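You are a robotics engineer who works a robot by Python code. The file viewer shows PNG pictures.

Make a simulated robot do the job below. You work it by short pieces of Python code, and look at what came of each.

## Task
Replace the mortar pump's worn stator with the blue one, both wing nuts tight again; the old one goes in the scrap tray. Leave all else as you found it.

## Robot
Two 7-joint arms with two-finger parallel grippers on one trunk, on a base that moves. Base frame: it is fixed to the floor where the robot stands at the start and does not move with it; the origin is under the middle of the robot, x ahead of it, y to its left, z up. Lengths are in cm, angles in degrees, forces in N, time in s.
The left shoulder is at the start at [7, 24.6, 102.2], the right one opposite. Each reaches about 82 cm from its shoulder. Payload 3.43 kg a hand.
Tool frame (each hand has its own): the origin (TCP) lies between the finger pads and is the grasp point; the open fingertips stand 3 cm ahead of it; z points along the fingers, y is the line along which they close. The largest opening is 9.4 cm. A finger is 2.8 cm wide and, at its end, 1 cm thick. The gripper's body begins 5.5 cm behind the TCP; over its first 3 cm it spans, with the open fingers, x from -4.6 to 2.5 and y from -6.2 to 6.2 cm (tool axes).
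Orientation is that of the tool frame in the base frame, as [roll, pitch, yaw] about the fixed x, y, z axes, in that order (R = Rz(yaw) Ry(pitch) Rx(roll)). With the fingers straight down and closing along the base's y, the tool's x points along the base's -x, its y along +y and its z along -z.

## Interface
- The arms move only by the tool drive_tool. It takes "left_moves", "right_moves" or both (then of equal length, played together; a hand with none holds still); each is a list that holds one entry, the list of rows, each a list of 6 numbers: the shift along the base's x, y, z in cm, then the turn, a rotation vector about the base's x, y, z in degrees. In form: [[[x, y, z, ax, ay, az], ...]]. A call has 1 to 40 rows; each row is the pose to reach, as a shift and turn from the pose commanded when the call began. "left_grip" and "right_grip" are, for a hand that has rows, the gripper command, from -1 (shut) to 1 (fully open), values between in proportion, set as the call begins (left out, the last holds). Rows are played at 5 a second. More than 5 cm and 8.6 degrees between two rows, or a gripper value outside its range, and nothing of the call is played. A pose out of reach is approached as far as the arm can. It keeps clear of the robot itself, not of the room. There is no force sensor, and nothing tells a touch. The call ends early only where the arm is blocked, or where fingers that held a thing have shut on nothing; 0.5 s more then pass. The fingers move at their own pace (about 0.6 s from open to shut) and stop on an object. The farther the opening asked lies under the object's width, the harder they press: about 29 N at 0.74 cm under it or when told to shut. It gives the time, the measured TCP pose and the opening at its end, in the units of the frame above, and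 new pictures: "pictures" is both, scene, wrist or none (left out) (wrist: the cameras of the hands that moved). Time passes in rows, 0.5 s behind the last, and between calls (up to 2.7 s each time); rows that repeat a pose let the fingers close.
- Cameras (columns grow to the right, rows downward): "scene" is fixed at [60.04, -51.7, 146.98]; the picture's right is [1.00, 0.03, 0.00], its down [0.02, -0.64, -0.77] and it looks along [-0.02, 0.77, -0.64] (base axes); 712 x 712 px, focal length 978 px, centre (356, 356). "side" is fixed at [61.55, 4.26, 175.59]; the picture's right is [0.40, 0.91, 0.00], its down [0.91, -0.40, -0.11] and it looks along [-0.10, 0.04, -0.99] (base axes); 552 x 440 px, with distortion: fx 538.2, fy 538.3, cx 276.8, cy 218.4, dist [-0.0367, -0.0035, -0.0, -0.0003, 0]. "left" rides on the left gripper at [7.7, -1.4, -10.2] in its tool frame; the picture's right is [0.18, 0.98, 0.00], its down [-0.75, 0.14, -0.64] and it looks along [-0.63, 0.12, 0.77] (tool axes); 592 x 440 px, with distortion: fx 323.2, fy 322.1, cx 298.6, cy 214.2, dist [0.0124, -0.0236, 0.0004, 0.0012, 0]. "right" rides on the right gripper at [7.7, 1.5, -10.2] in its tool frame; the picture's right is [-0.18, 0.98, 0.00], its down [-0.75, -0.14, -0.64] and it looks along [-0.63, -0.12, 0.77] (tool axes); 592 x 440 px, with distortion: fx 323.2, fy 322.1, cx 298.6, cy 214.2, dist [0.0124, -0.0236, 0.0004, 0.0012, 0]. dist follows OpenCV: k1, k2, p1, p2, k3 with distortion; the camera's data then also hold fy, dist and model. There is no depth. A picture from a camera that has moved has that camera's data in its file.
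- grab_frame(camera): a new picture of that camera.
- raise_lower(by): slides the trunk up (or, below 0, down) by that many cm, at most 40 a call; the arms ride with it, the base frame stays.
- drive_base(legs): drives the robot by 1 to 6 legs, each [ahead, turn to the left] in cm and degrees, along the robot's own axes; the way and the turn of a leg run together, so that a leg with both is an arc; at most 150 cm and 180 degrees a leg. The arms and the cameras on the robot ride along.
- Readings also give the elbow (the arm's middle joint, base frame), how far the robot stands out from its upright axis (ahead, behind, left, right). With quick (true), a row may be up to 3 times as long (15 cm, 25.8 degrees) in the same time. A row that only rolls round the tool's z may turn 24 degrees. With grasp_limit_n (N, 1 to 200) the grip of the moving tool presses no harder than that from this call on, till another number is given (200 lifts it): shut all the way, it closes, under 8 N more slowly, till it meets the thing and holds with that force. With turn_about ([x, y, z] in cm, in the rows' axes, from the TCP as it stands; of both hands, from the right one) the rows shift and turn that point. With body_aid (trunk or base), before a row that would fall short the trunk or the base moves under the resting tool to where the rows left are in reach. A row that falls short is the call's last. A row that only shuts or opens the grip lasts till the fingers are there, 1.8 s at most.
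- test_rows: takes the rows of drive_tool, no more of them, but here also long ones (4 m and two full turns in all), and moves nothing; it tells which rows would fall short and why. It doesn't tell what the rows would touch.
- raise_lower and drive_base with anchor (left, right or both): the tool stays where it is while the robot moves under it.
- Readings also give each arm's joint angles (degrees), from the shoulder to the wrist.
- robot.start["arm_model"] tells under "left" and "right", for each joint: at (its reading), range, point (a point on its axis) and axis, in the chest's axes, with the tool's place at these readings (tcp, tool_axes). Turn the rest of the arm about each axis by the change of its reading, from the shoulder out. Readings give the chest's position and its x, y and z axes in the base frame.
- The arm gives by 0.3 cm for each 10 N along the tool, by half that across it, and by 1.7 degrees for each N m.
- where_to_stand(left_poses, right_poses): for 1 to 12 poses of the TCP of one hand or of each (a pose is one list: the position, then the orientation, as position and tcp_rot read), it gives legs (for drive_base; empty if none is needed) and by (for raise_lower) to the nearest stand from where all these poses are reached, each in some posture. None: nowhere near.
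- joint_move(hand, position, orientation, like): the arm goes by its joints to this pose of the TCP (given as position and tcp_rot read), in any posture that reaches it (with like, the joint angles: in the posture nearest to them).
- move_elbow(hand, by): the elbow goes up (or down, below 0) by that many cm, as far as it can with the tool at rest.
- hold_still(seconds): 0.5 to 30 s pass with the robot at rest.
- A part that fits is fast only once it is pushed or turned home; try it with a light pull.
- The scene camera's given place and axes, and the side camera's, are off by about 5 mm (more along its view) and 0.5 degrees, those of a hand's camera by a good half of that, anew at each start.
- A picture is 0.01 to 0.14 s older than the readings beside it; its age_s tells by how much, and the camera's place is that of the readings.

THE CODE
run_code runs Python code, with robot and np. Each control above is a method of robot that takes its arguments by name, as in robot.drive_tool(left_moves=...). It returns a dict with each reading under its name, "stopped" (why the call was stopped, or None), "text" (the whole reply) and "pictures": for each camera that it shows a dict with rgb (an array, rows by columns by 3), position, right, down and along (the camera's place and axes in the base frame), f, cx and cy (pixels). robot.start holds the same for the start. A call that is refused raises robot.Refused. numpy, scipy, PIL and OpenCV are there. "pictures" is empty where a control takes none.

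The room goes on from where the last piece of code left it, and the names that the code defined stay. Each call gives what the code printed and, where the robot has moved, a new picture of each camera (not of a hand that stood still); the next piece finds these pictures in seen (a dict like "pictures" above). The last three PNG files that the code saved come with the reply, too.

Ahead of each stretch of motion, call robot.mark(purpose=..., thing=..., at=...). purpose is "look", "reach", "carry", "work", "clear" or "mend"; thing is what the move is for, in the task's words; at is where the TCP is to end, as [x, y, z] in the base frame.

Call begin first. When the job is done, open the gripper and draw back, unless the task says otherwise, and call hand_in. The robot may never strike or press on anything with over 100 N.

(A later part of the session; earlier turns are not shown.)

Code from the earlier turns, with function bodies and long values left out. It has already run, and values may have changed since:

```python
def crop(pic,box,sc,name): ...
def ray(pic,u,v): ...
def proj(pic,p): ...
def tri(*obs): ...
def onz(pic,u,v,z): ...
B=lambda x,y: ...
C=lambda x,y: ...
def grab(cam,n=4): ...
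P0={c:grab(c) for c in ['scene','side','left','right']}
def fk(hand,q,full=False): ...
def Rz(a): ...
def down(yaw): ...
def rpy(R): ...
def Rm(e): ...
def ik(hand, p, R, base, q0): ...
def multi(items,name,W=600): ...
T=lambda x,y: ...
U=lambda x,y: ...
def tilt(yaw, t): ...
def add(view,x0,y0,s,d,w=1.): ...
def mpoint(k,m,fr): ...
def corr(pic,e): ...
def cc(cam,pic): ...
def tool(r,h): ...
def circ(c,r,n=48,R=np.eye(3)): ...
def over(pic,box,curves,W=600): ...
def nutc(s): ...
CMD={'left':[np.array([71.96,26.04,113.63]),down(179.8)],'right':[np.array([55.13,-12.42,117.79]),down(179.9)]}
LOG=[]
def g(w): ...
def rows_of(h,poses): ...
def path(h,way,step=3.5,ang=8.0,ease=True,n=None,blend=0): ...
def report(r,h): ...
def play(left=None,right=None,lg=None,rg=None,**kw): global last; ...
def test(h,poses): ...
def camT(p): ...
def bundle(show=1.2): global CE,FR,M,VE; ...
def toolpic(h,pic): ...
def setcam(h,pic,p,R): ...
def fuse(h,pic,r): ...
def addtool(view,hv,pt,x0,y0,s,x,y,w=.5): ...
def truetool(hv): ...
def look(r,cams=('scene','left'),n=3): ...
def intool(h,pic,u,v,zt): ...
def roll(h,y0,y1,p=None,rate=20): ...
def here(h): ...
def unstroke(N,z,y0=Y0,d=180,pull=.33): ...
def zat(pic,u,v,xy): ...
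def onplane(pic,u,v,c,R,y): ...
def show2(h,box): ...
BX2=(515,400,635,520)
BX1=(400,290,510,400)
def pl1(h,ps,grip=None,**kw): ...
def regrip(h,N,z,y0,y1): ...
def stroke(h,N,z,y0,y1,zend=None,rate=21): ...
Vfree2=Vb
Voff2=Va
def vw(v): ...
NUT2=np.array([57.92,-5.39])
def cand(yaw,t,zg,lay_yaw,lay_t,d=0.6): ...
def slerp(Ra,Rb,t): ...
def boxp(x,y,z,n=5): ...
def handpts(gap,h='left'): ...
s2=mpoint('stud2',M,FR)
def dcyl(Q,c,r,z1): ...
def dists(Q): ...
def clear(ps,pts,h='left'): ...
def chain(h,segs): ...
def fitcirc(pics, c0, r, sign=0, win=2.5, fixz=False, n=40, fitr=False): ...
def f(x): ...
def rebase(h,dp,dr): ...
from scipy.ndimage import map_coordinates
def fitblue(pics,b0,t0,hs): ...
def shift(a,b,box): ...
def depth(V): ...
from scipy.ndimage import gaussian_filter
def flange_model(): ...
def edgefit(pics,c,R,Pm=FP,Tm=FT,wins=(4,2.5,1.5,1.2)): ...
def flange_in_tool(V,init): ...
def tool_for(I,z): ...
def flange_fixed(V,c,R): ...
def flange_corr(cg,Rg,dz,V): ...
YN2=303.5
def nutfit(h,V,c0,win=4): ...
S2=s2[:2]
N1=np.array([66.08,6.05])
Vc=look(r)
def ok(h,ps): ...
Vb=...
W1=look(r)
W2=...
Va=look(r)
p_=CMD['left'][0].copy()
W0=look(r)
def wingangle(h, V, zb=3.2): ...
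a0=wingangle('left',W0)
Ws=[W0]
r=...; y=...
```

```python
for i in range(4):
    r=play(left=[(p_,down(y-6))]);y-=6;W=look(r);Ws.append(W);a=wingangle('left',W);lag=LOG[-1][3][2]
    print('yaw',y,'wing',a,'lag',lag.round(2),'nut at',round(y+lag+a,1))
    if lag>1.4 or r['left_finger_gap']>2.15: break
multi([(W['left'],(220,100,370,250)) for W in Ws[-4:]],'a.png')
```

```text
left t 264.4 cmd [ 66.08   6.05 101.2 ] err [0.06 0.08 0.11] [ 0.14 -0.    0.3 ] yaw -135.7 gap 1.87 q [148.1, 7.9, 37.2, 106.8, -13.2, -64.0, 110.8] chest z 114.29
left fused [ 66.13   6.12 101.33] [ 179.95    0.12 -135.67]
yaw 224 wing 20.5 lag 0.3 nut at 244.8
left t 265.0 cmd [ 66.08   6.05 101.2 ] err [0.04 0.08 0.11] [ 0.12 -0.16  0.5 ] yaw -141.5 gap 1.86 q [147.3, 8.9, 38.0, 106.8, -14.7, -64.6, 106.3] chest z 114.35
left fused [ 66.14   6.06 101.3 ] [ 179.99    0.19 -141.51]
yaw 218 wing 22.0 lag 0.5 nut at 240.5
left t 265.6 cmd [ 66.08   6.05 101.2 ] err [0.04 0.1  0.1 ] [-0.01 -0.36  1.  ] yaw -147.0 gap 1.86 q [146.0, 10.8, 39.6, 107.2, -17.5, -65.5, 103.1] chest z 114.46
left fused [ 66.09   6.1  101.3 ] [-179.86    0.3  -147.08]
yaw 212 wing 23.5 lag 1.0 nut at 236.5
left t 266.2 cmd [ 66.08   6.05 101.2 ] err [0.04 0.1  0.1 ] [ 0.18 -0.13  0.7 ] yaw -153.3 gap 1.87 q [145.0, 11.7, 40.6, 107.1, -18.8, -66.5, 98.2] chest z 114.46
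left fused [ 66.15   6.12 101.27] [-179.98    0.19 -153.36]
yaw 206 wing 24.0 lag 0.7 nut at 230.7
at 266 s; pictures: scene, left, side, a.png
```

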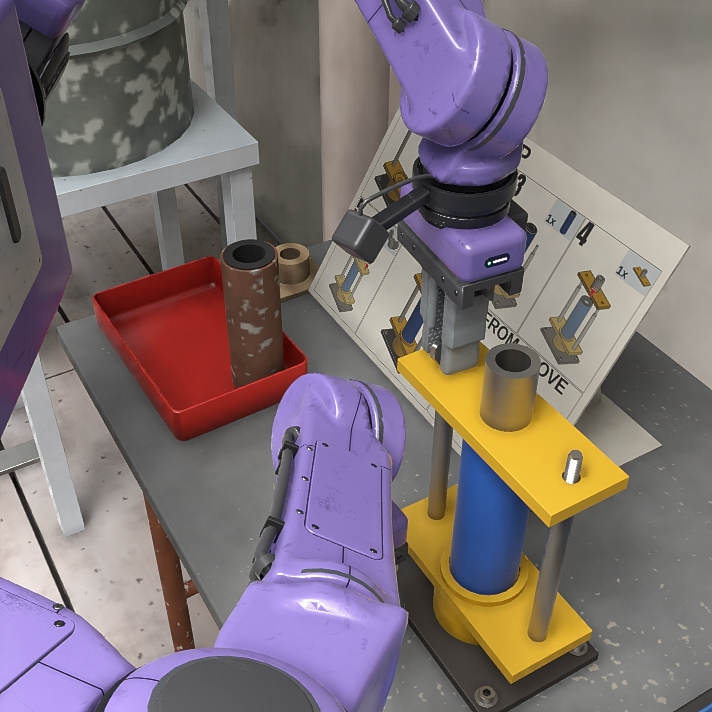

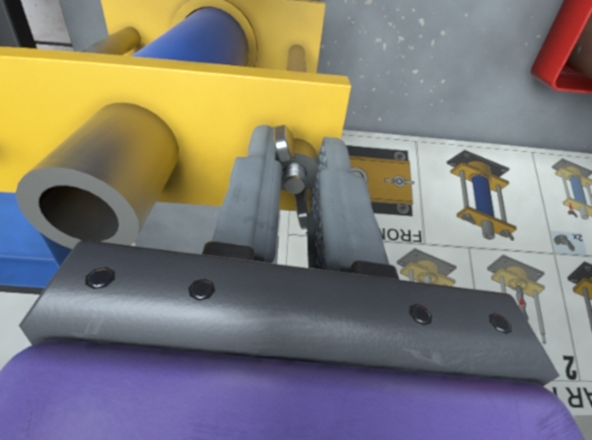

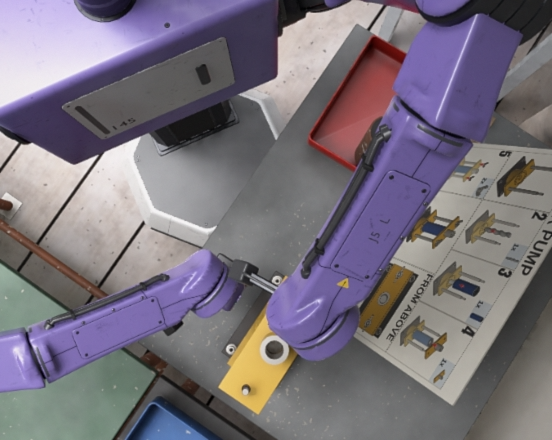

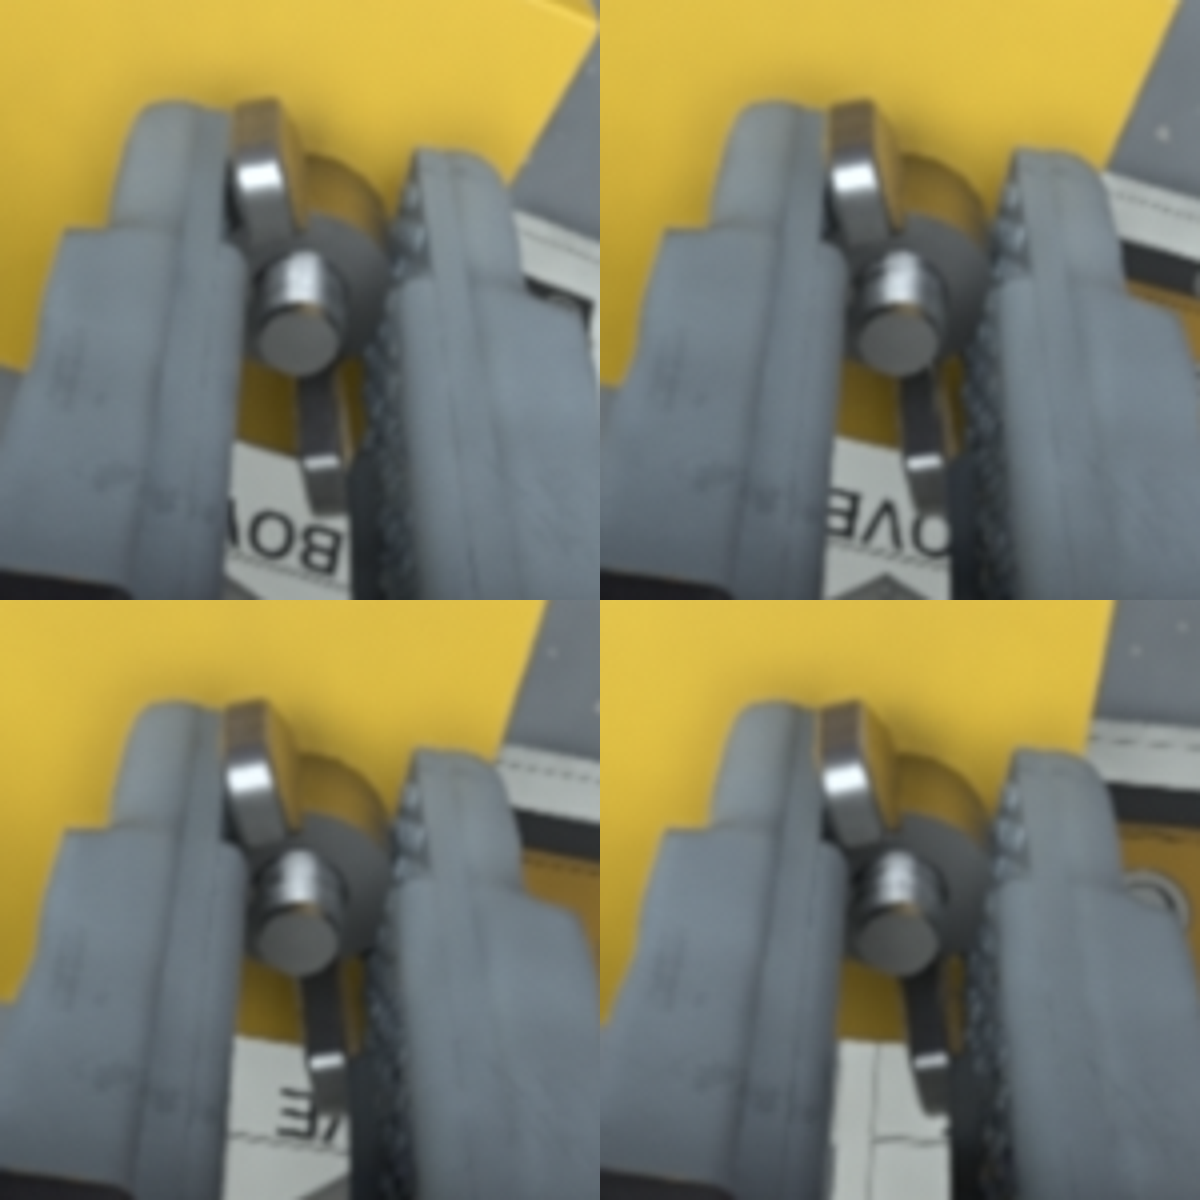

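```python
prev=230.7
for i in range(5):
    r=play(left=[(p_,down(y-7))]);y-=7;W=look(r);Ws.append(W);a=wingangle('left',W);lag=LOG[-1][3][2]
    print('yaw',y,'wing',a,'lag',lag.round(2),'nut at',round(y+lag+a,1))
    if lag>1.6 or r['left_finger_gap']>2.1 or prev-(y+lag+a)<2: break
    prev=y+lag+a
multi([(W['left'],(220,100,370,250)) for W in Ws[-4:]],'a.png')
```

```text
left t 266.8 cmd [ 66.08   6.05 101.2 ] err [0.04 0.11 0.1 ] [ 0.07 -0.19  1.1 ] yaw -159.9 gap 1.88 q [144.1, 12.7, 41.6, 107.0, -20.2, -67.3, 93.2] chest z 114.46
left fused [ 66.14   6.11 101.27] [-179.99    0.28 -159.85]
yaw 199 wing 25.0 lag 1.1 nut at 225.1
left t 267.4 cmd [ 66.08   6.05 101.2 ] err [0.05 0.11 0.1 ] [-0.03 -0.31  1.3 ] yaw -166.7 gap 1.89 q [142.6, 14.4, 43.4, 106.9, -22.3, -69.1, 88.7] chest z 114.34
left fused [ 66.18   6.1  101.27] [-179.99    0.35 -166.7 ]
yaw 192 wing 26.0 lag 1.3 nut at 219.3
left t 268.0 cmd [ 66.08   6.05 101.2 ] err [0.06 0.12 0.1 ] [ 0.13 -0.29  1.7 ] yaw -173.3 gap 1.9 q [141.6, 15.4, 44.5, 106.9, -23.6, -70.1, 83.4] chest z 114.35
left fused [ 66.1    6.07 101.31] [ 179.91    0.3  -173.27]
yaw 185 wing 27.5 lag 1.7 nut at 214.2
at 268 s; pictures: scene, left, side, a.png
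```

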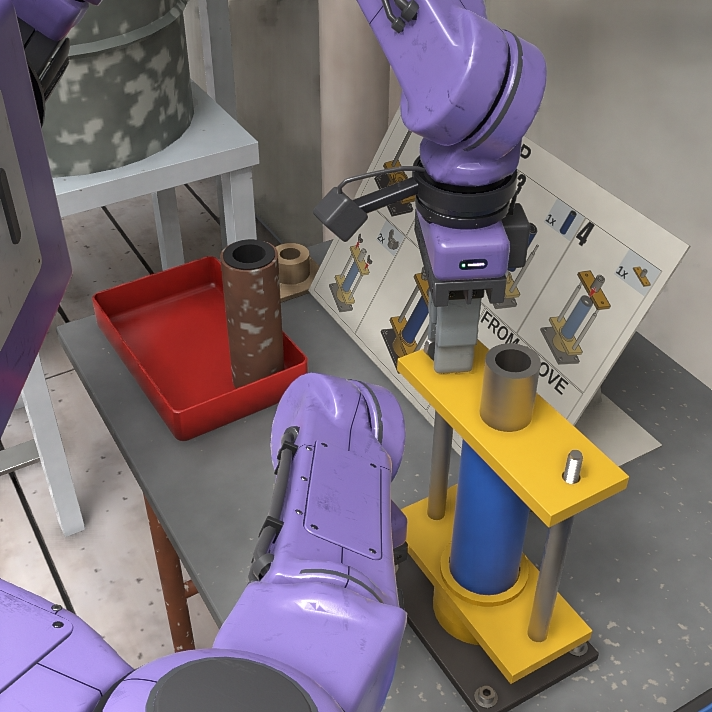

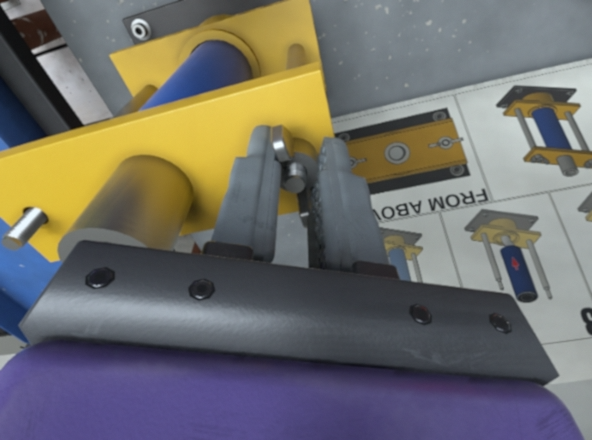

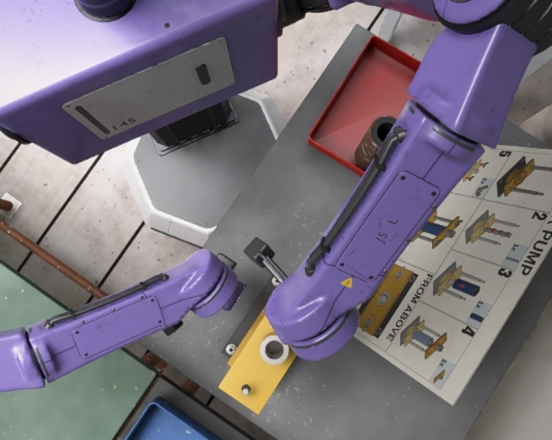

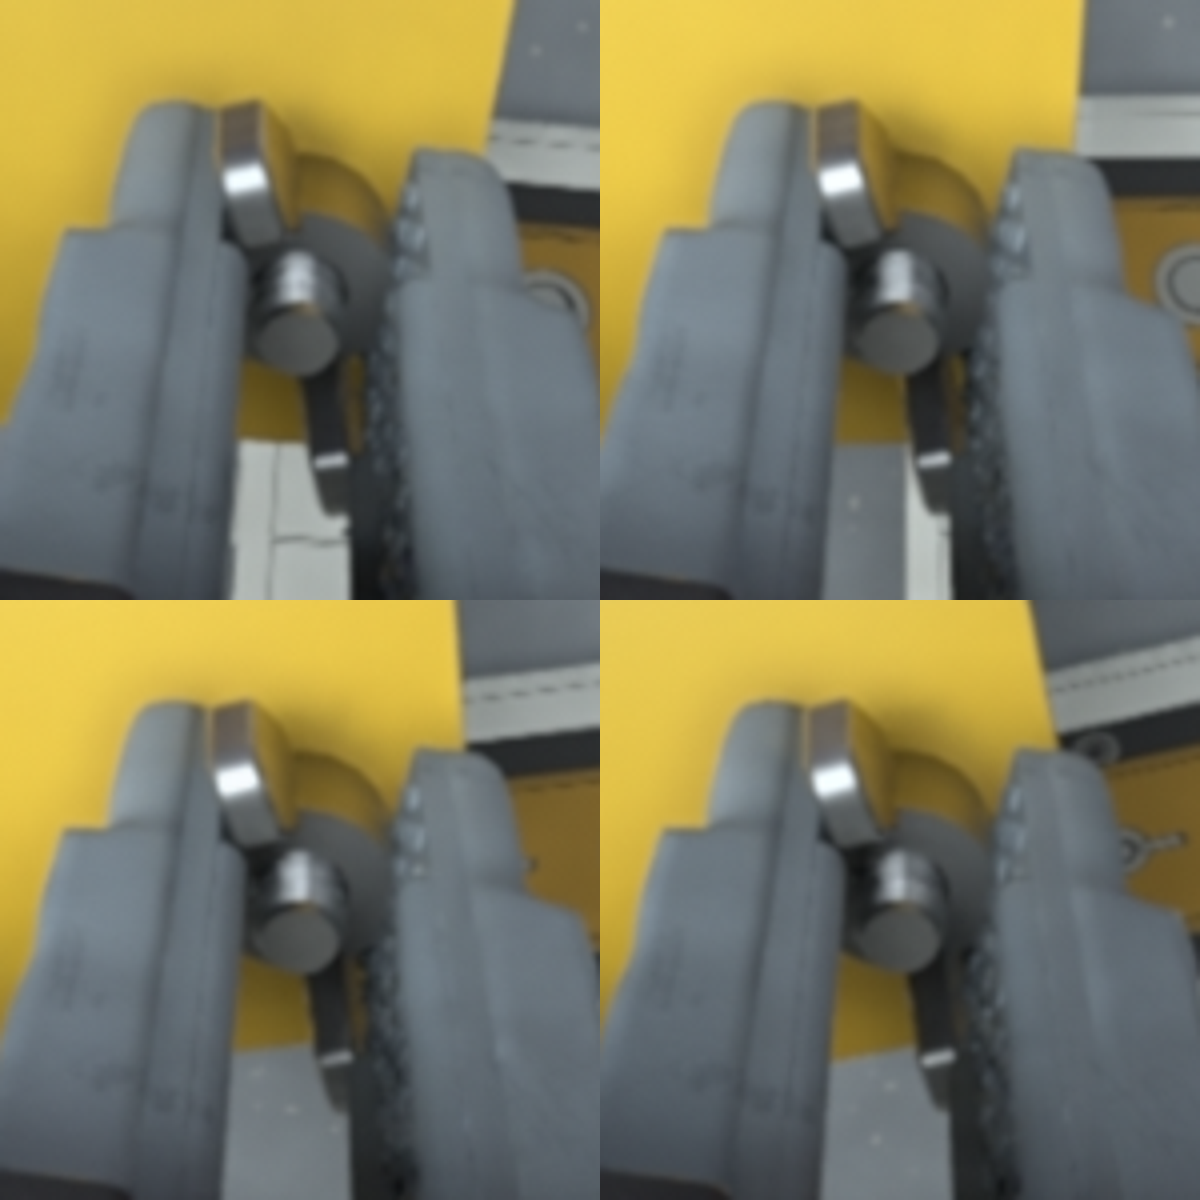

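```python
for d in (-6,5):
    r=play(left=[(p_,down(y+d))]);y+=d;W=look(r);Ws.append(W);a=wingangle('left',W);lag=LOG[-1][3][2]
    print('yaw',y,'wing',a,'lag',lag.round(2),'nut at',round(y+lag+a,1))
multi([(W['left'],(220,100,370,250)) for W in Ws[-2:]],'a.png')
```

```text
left t 268.6 cmd [ 66.08   6.05 101.2 ] err [0.07 0.12 0.1 ] [ 0.1 -0.3  2.1] yaw -178.9 gap 1.92 q [140.7, 16.2, 45.4, 106.9, -24.6, -70.9, 78.8] chest z 114.35
left fused [ 66.1    6.12 101.3 ] [ 179.89    0.38 -178.96]
yaw 179 wing 28.5 lag 2.1 nut at 209.6
left t 269.4 cmd [ 66.08   6.05 101.2 ] err [0.06 0.13 0.1 ] [-0.1  -0.01 -0.1 ] yaw -176.1 gap 1.87 q [141.3, 15.8, 44.7, 106.9, -23.5, -70.5, 80.7] chest z 114.38
left fused [ 66.16   6.15 101.27] [-179.99   -0.   -176.12]
yaw 184 wing 25.0 lag -0.1 nut at 208.9
at 269 s; pictures: scene, side, a.png
```

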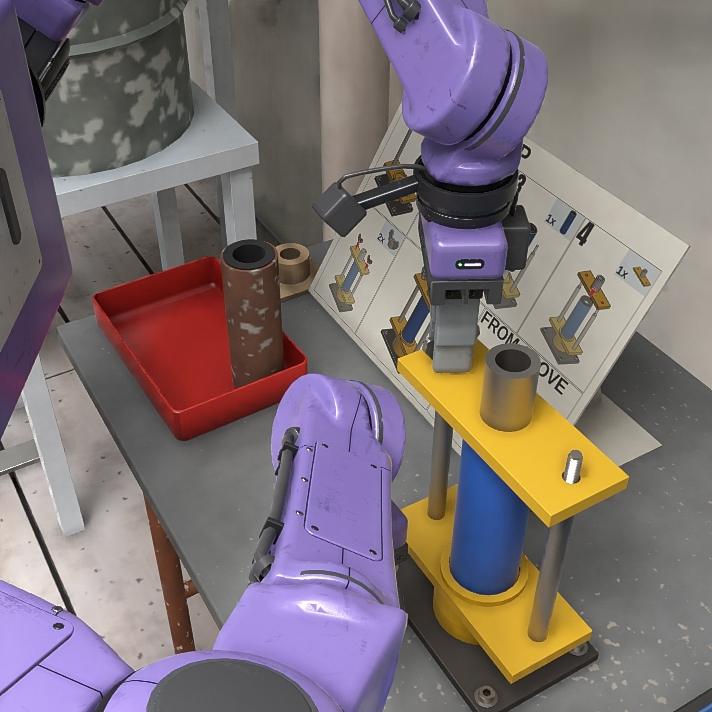

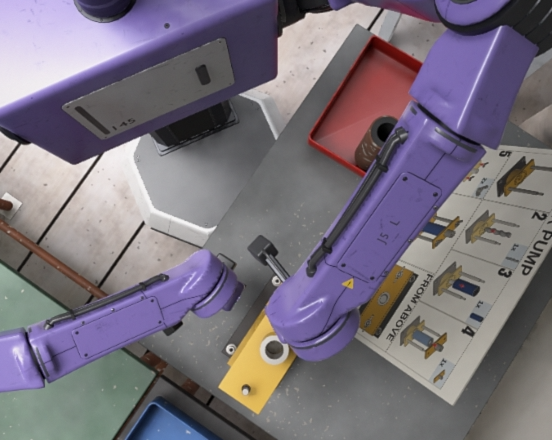

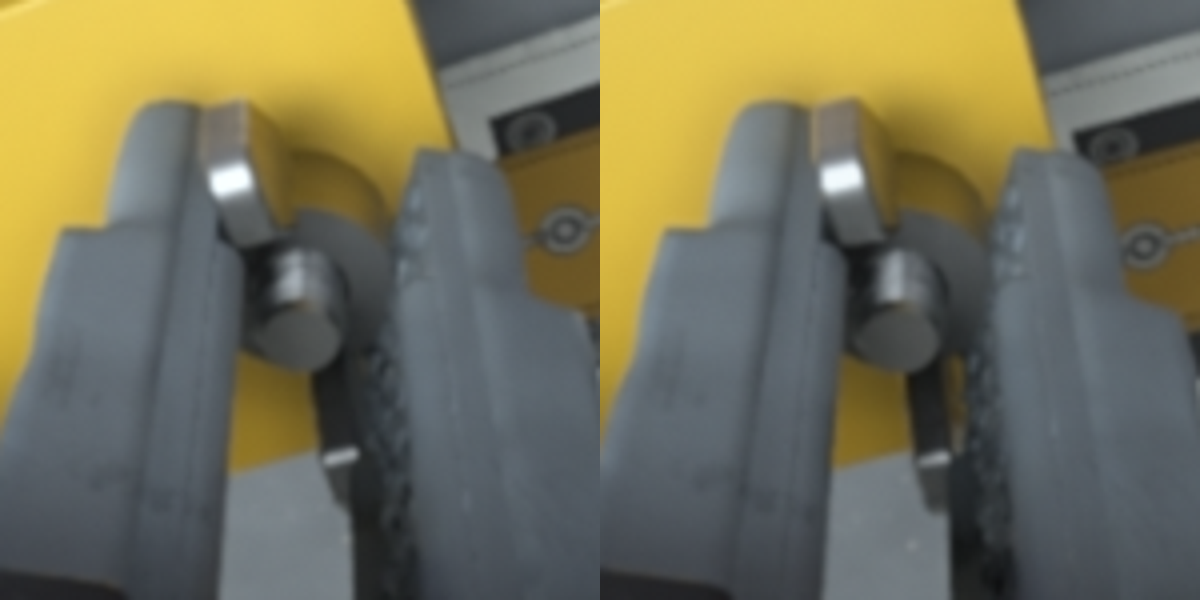

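```python
segs=chain('left',[([([*N1,106.5],down(y))],dict(step=2,ease=False)),([([64,10,109.5],down(y)),([57,21,110],down(180))],dict(step=3.2,blend=1))])
assert ok('left',segs[0]+segs[1])
robot.mark(purpose='clear',thing='left wing nut',at=[57,21,110])
r=play(left=[here('left')]+segs[0]+segs[1],lg=g(6));VI=look(r,('scene','right','side'),8)
c=nutfit('right',VI,[*NUT2,75.2]);p=VI['right']['tool'][0]
T2c=CMD['right'][0][:2]+c[:2]-p[:2];zc=CMD['right'][0][2]+77.15-p[2];print(T2c,zc)
robot.mark(purpose='reach',thing='right wing nut',at=[*NUT2,77.15])
r=play(right=path('right',[([*T2c,zc],down(YN2))],step=1.6),rg=g(4.4));Va=look(r,('scene','right'));c=nutfit('right',Va,[*NUT2,75.2])
assert np.linalg.norm(c[:2]-Va['right']['tool'][0][:2])<.3
r=play(right=[here('right')],rg=-1);Vb=look(r,('scene','right'));c=nutfit('right',Vb,c);Vpick2=Vb
multi([(Vb['right'],(220,100,370,250)),(Vfree2['right'],(220,100,370,250)),(VI['scene'],(420,310,485,375)),(P0['scene'],(420,310,485,375))],'a.png')
```

```text
left t 272.4 cmd [ 57.  21. 110.] err [ 0.04 -0.16 -0.01] [-0.1 -0.1  0.5] yaw -179.5 gap 6.02 q [156.5, 59.1, 49.1, 130.1, -21.6, -105.4, 92.3] chest z 114.39
right fused [58.01 -5.49 81.65] [179.8   -0.11 -56.68]
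right nut [58.09 -5.31 75.2 ] 0.13 in tool [-0.12 -0.18  6.45]
[57.77676864 -5.16384775] 77.00099919689315
right t 273.6 cmd [57.78 -5.16 77.  ] err [ 0.24 -0.23  0.26] [-0.25  0.2  -0.1 ] yaw -56.6 gap 4.4 q [84.8, 26.8, 64.2, 112.6, -83.8, -78.5, -11.1] chest z 114.31
right fused [58.04 -5.24 77.23] [179.73  -0.1  -56.65]
right nut [58.02 -5.28 75.2 ] 0.12 in tool [0.02 0.03 2.03]
right t 274.2 cmd [57.78 -5.16 77.  ] err [ 0.25 -0.23  0.22] [-0.11  0.17 -0.2 ] yaw -56.7 gap 1.99 q [84.7, 26.7, 64.2, 112.6, -83.9, -78.4, -11.0] chest z 114.32
right fused [58.05 -5.24 77.19] [179.8   -0.06 -56.71]
right nut [58.06 -5.25 75.2 ] 0.12 in tool [ 0.01 -0.02  1.99]
at 274 s; pictures: scene, right, left, side, a.png
```

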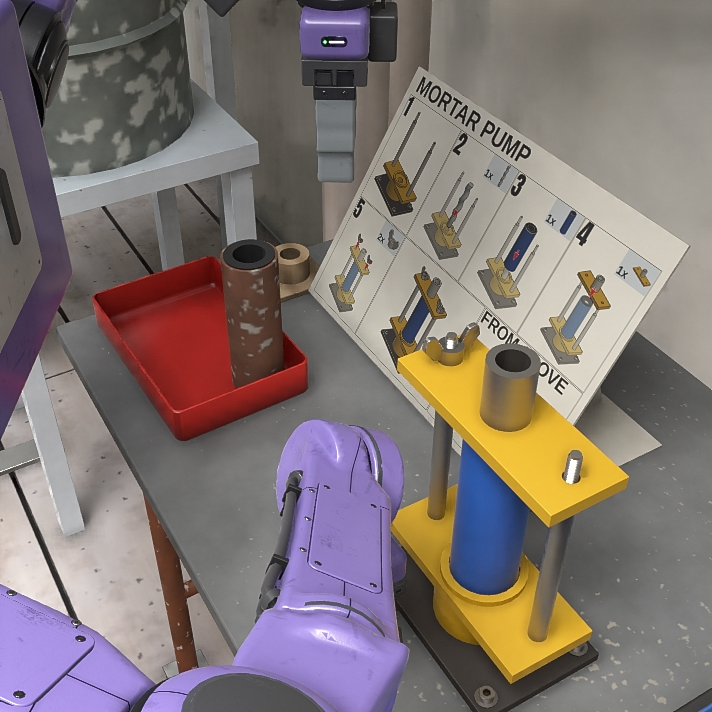

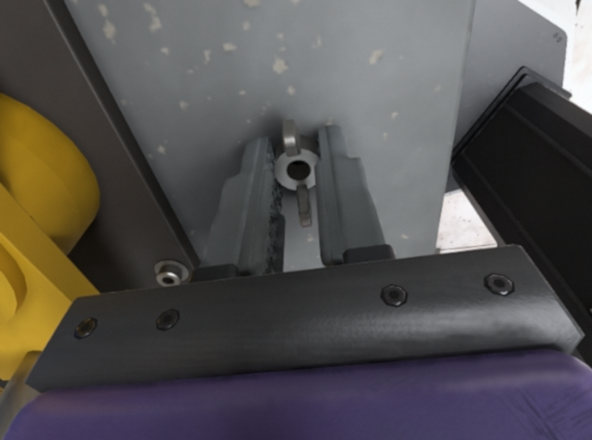

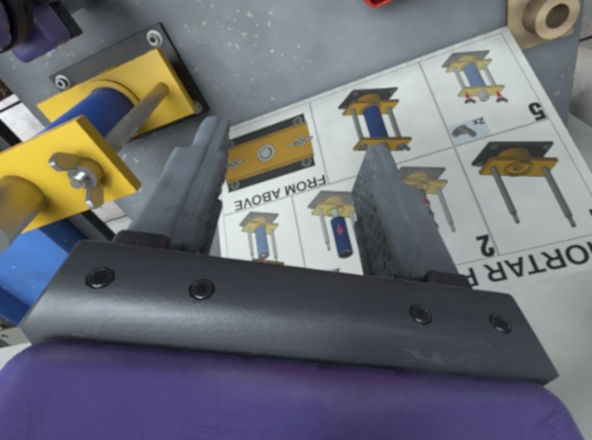

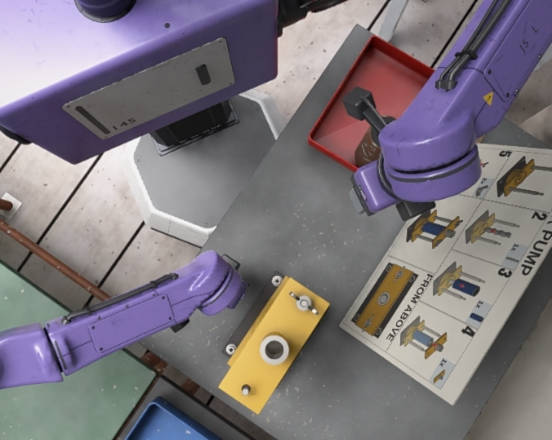

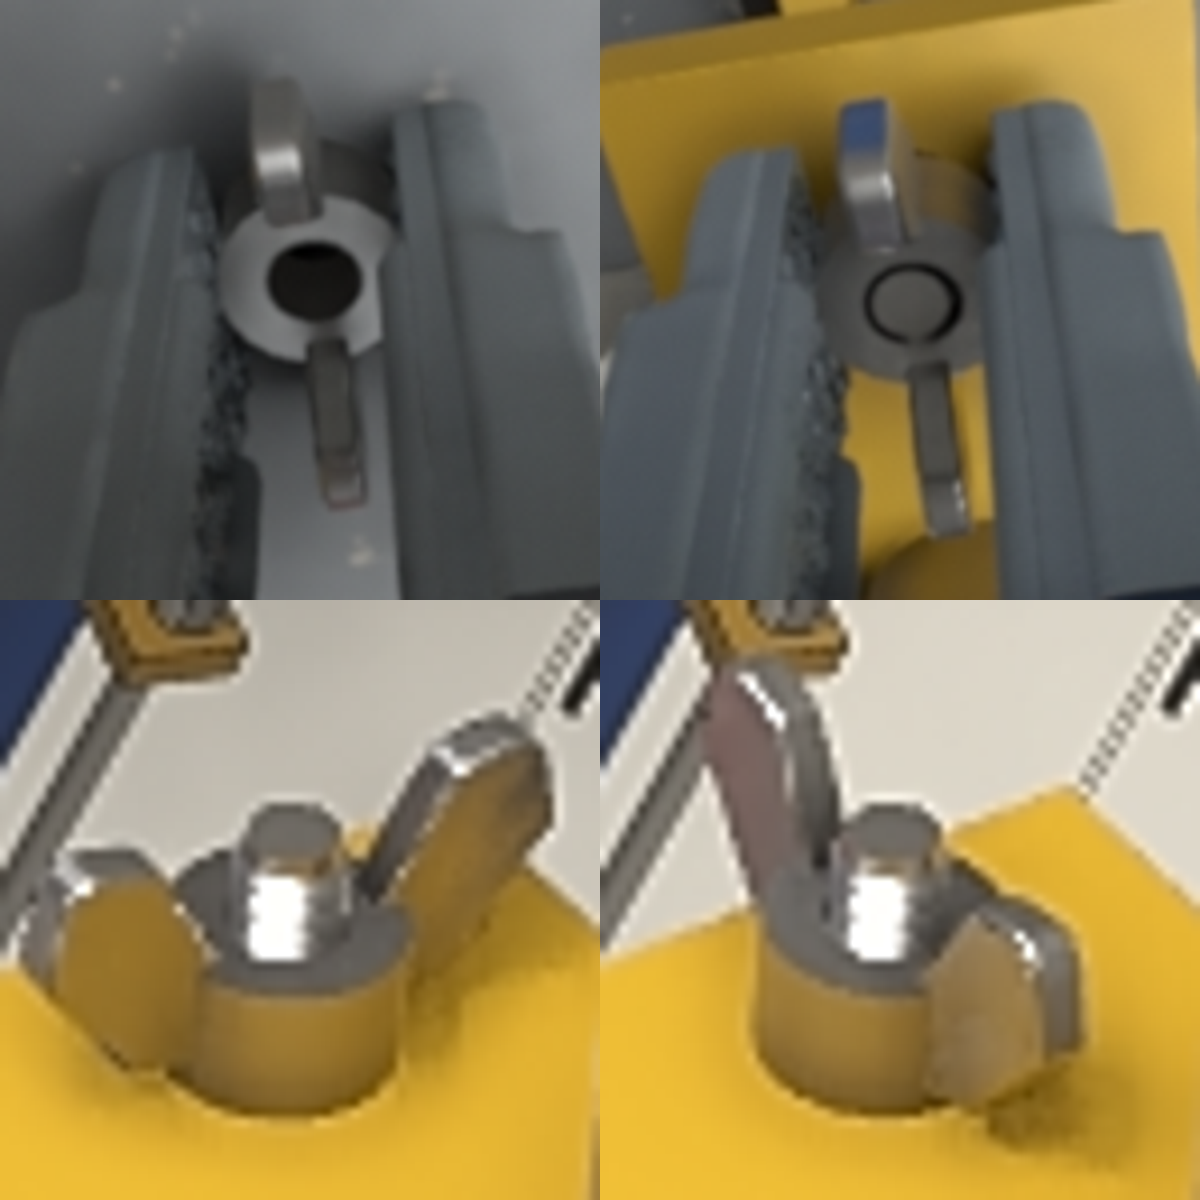

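```python
N2=S2-[.24,-.07];YR=YN2
ps=path('right',[([*T2c,99],down(YR)),([63,-9,106],down(YR)),([*N2,106],down(YR)),([*N2,104.05],down(YR))],step=2.7,blend=1)
assert ok('right',ps+[([*N2,101.8],down(YR-a)) for a in range(0,181,20)])
robot.mark(purpose='carry',thing='right wing nut',at=[*S2,101.95])
r=play(right=ps);Va=look(r,('scene','right'),6)
p,R=Va['right']['tool'];c=nutfit('right',Va,p+R@[0,0,2.02],2)
cs=[circ(s2,.4),circ([*S2,98.1],.5)]
print(shift(Voff2['scene'],Va['scene'],(545,425,585,470)),shift(Voff2['right'],Va['right'],(255,15,345,85)))
multi([over(cc('right',Voff2['right']),(245,100,345,200),cs),over(cc('right',Va['right']),(245,100,345,200),cs),(Voff2['scene'],BX2),(Va['scene'],BX2)],'a.png')
```

```text
right t 278.3 cmd [ 73.49  -6.07 104.05] err [ 0.17 -0.03  0.14] [-0.17 -0.11 -0.1 ] yaw -56.6 gap 1.99 q [109.5, 23.9, 79.4, 86.6, -37.7, -107.8, -28.3] chest z 114.34
right fused [ 73.66  -6.13 104.18] [179.97  -0.14 -56.61]
right nut [ 73.66  -6.12 102.16] 0.15 in tool [-0.02 -0.01  2.02]
(array([-0.93, -5.54]), 0.952) (array([-1.51, -1.2 ]), 0.954)
at 278 s; pictures: scene, right, side, a.png
```

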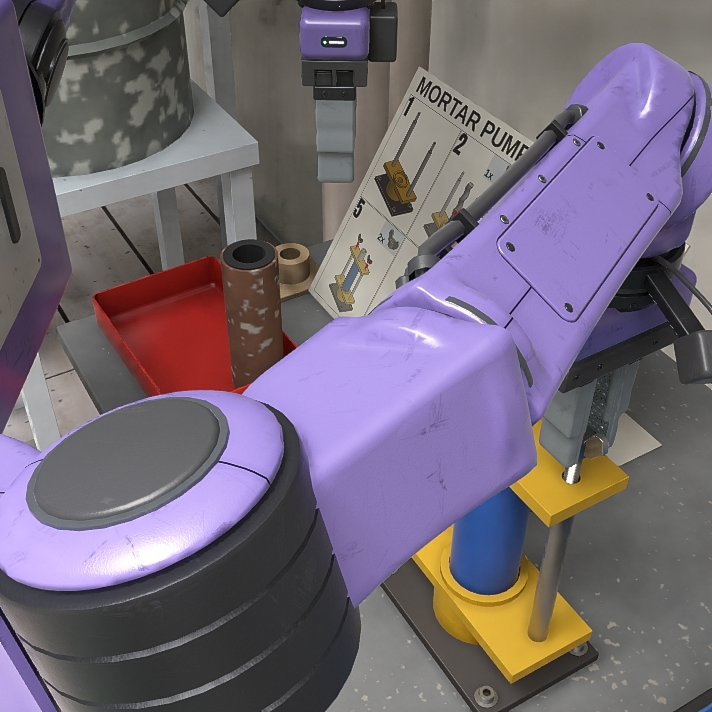

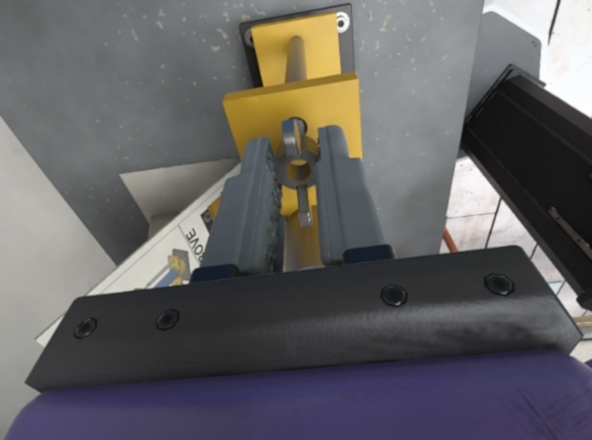

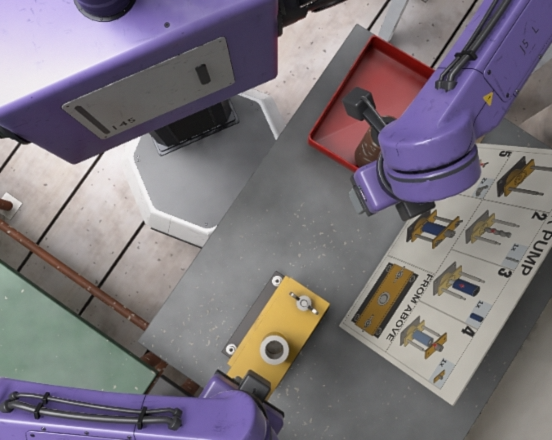

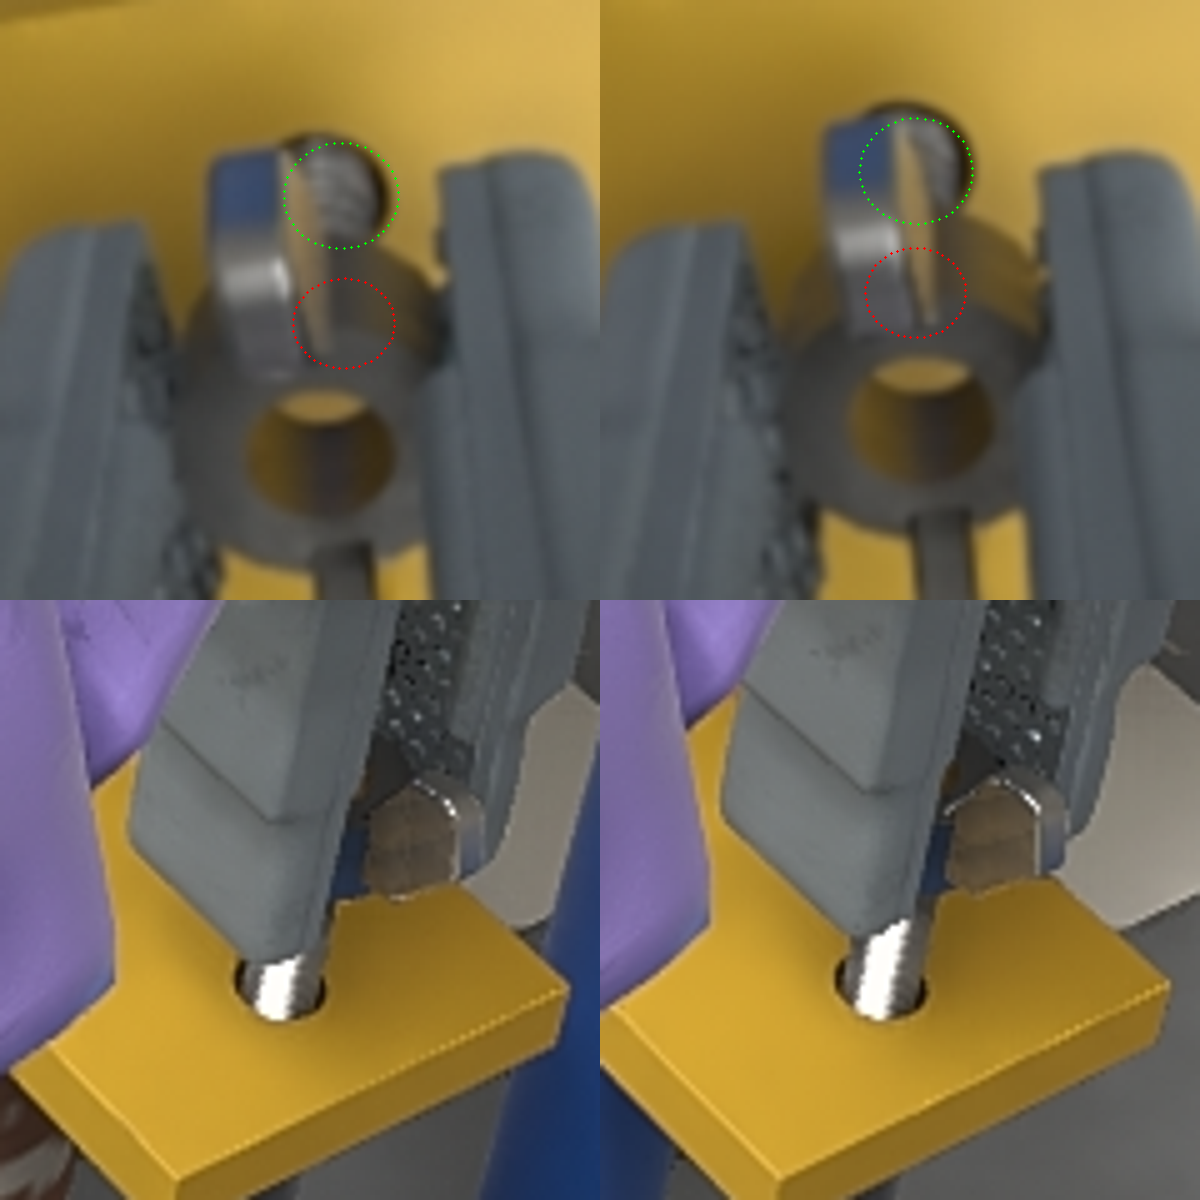

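```python
Va=look(last,('scene','right'),3)
print(BX1,BX2)
multi([(Va['scene'],BX2),(Va['right'],(180,100,440,360))],'a.png')
```

```text
right fused [ 73.66  -6.13 104.18] [179.97  -0.14 -56.61]
(400, 290, 510, 400) (515, 400, 635, 520)
at 278 s; pictures: a.png
```

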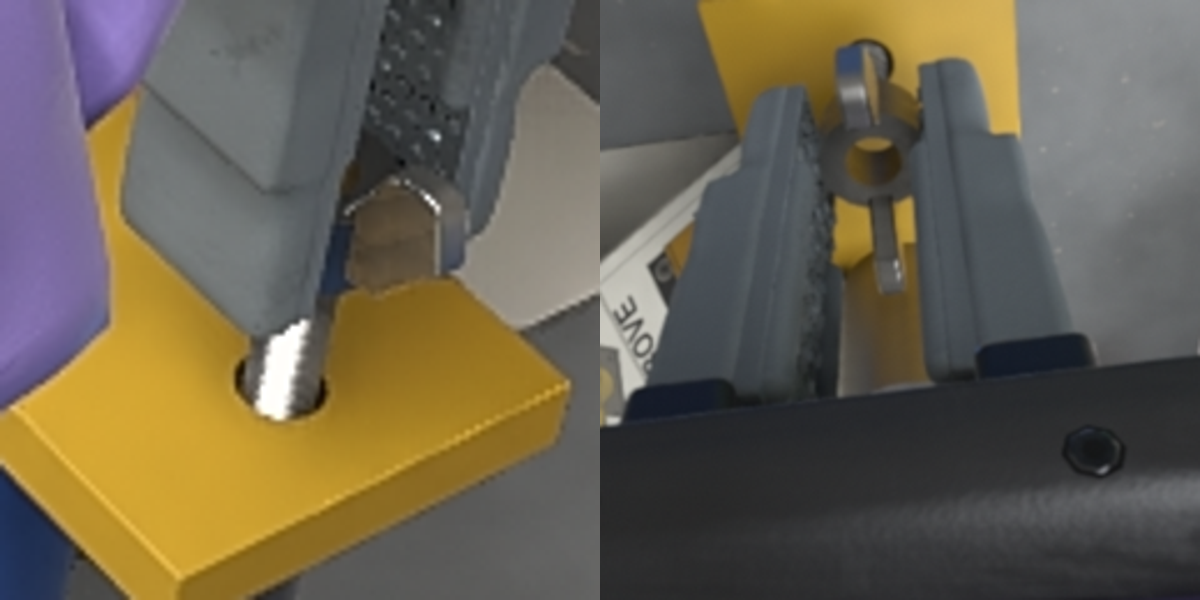

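```python
N2=np.array([73.57,-6.06])
robot.mark(purpose='work',thing='right wing nut',at=[*N2,101.65])
ps=[(np.array([*N2,z]),down(YR)) for z in (103.95,103.7,103.45,103.2,103.0,102.8)]
r=pl1('right',ps)
Vb=look(r,('scene','right'),3);show2('right',BX2)
print(shift(Va['right'],Vb['right'],(278,150,318,230)))
```

```text
right t 279.8 cmd [ 73.57  -6.06 102.8 ] err [ 0.24 -0.09  0.43] [-0.08 -0.06 -0.1 ] yaw -56.6 gap 1.99 q [108.3, 23.9, 78.9, 86.7, -39.4, -106.2, -29.2] chest z 114.34
right fused [ 73.83  -6.14 103.1 ] [-179.96   -0.03  -56.56]
(array([0.05, 1.  ]), 0.76)
at 280 s; pictures: scene, right, side, a.png
```

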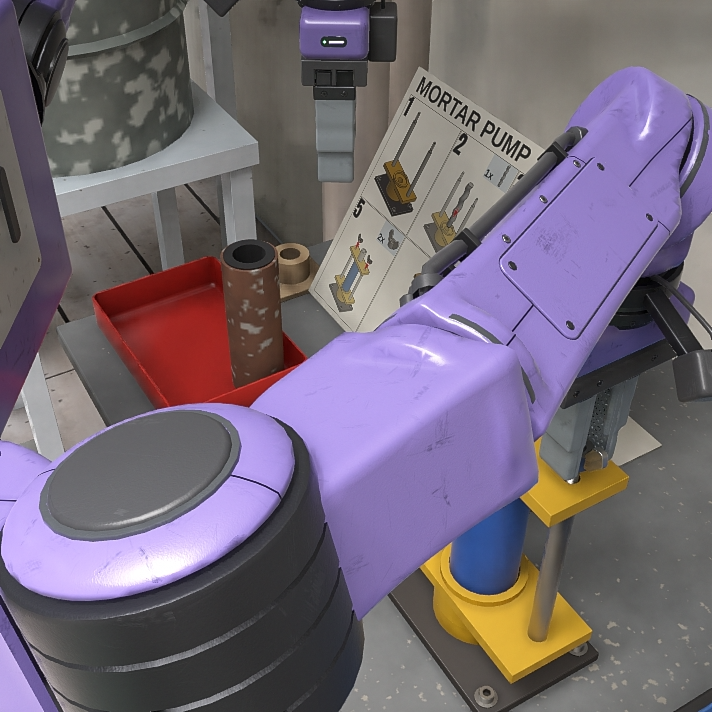

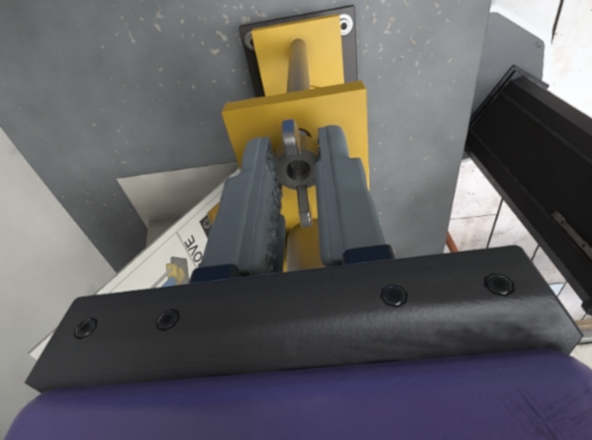

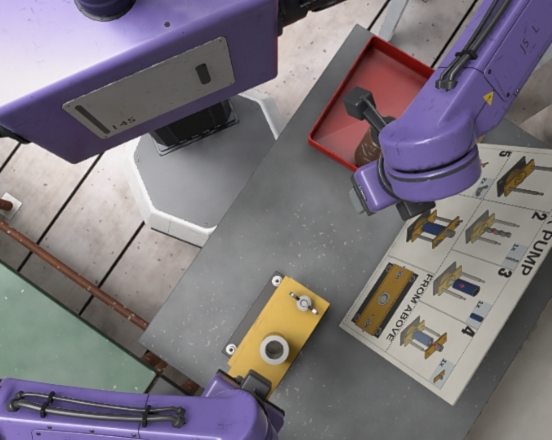

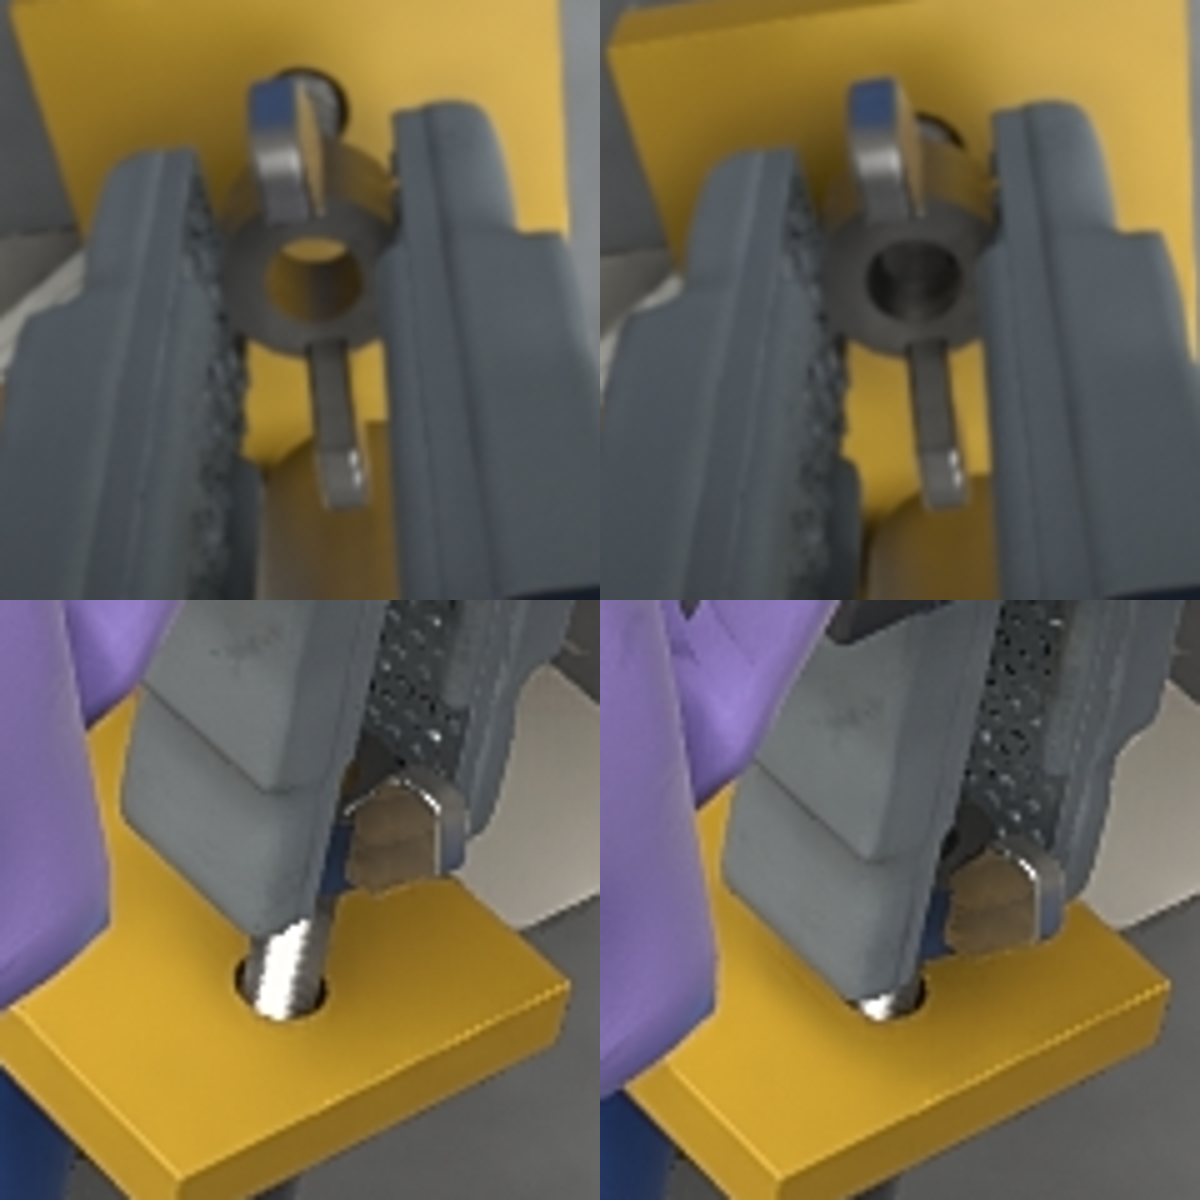

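```python
print(shift(Va['scene'],Vb['scene'],(545,405,590,455)), shift(Va['scene'],Vb['scene'],(584,436,608,458)))
print(proj(Va['scene'],np.array([[73.66,-6.13,102.2],[73.735,-6.12,100.95]])))
print(shift(Va['right'],Vb['right'],(284,158,312,186)))
print([ (l[1].round(2),l[2].round(2)) for l in LOG[-8:] if l[0]=='right'])
```

```text
(array([-0.15, 13.42]), 0.971) (array([-0.15, 13.21]), 0.676)
[[585.67565668 440.05169568]
 [583.93515473 453.54605865]]
(array([-6.64, -3.65]), 0.592)
[(array([57.78, -5.16, 77.  ]), array([ 0.24, -0.23,  0.26])), (array([57.78, -5.16, 77.  ]), array([ 0.25, -0.23,  0.22])), (array([ 73.49,  -6.07, 104.05]), array([ 0.17, -0.03,  0.14])), (array([ 73.57,  -6.06, 102.8 ]), array([ 0.24, -0.09,  0.43]))]
at 280 s; pictures: none, as the robot has not moved
```

```python
Va=Vb
N2=np.array([73.55,-6.06])
ps=[(np.array([*N2,z]),down(YR)) for z in (102.4,102.0,101.65)]
r=pl1('right',ps)
Vb=look(r,('scene','right'),3);show2('right',BX2)
print(shift(Va['scene'],Vb['scene'],(545,418,590,465)), shift(Va['scene'],Vb['scene'],(586,451,606,468)))
print(np.diff(proj(Va['scene'],np.array([[73.735,-6.12,100.95],[73.715,-6.12,99.8]])),axis=0), wingangle('right',Vb))
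```

```text
right t 280.6 cmd [ 73.55  -6.06 101.65] err [ 0.15 -0.05  0.37] [-0.14  0.03 -0.1 ] yaw -56.6 gap 1.99 q [106.4, 24.0, 79.7, 87.0, -41.2, -106.1, -28.7] chest z 114.32
right fused [ 73.81  -6.06 102.01] [179.94  -0.08 -56.59]
(array([-3.02, 10.49]), 0.933) (array([-3.32,  9.62]), 0.618)
[[-2.88932308 12.19220268]] -1.0
at 281 s; pictures: scene, right, side, a.png
```

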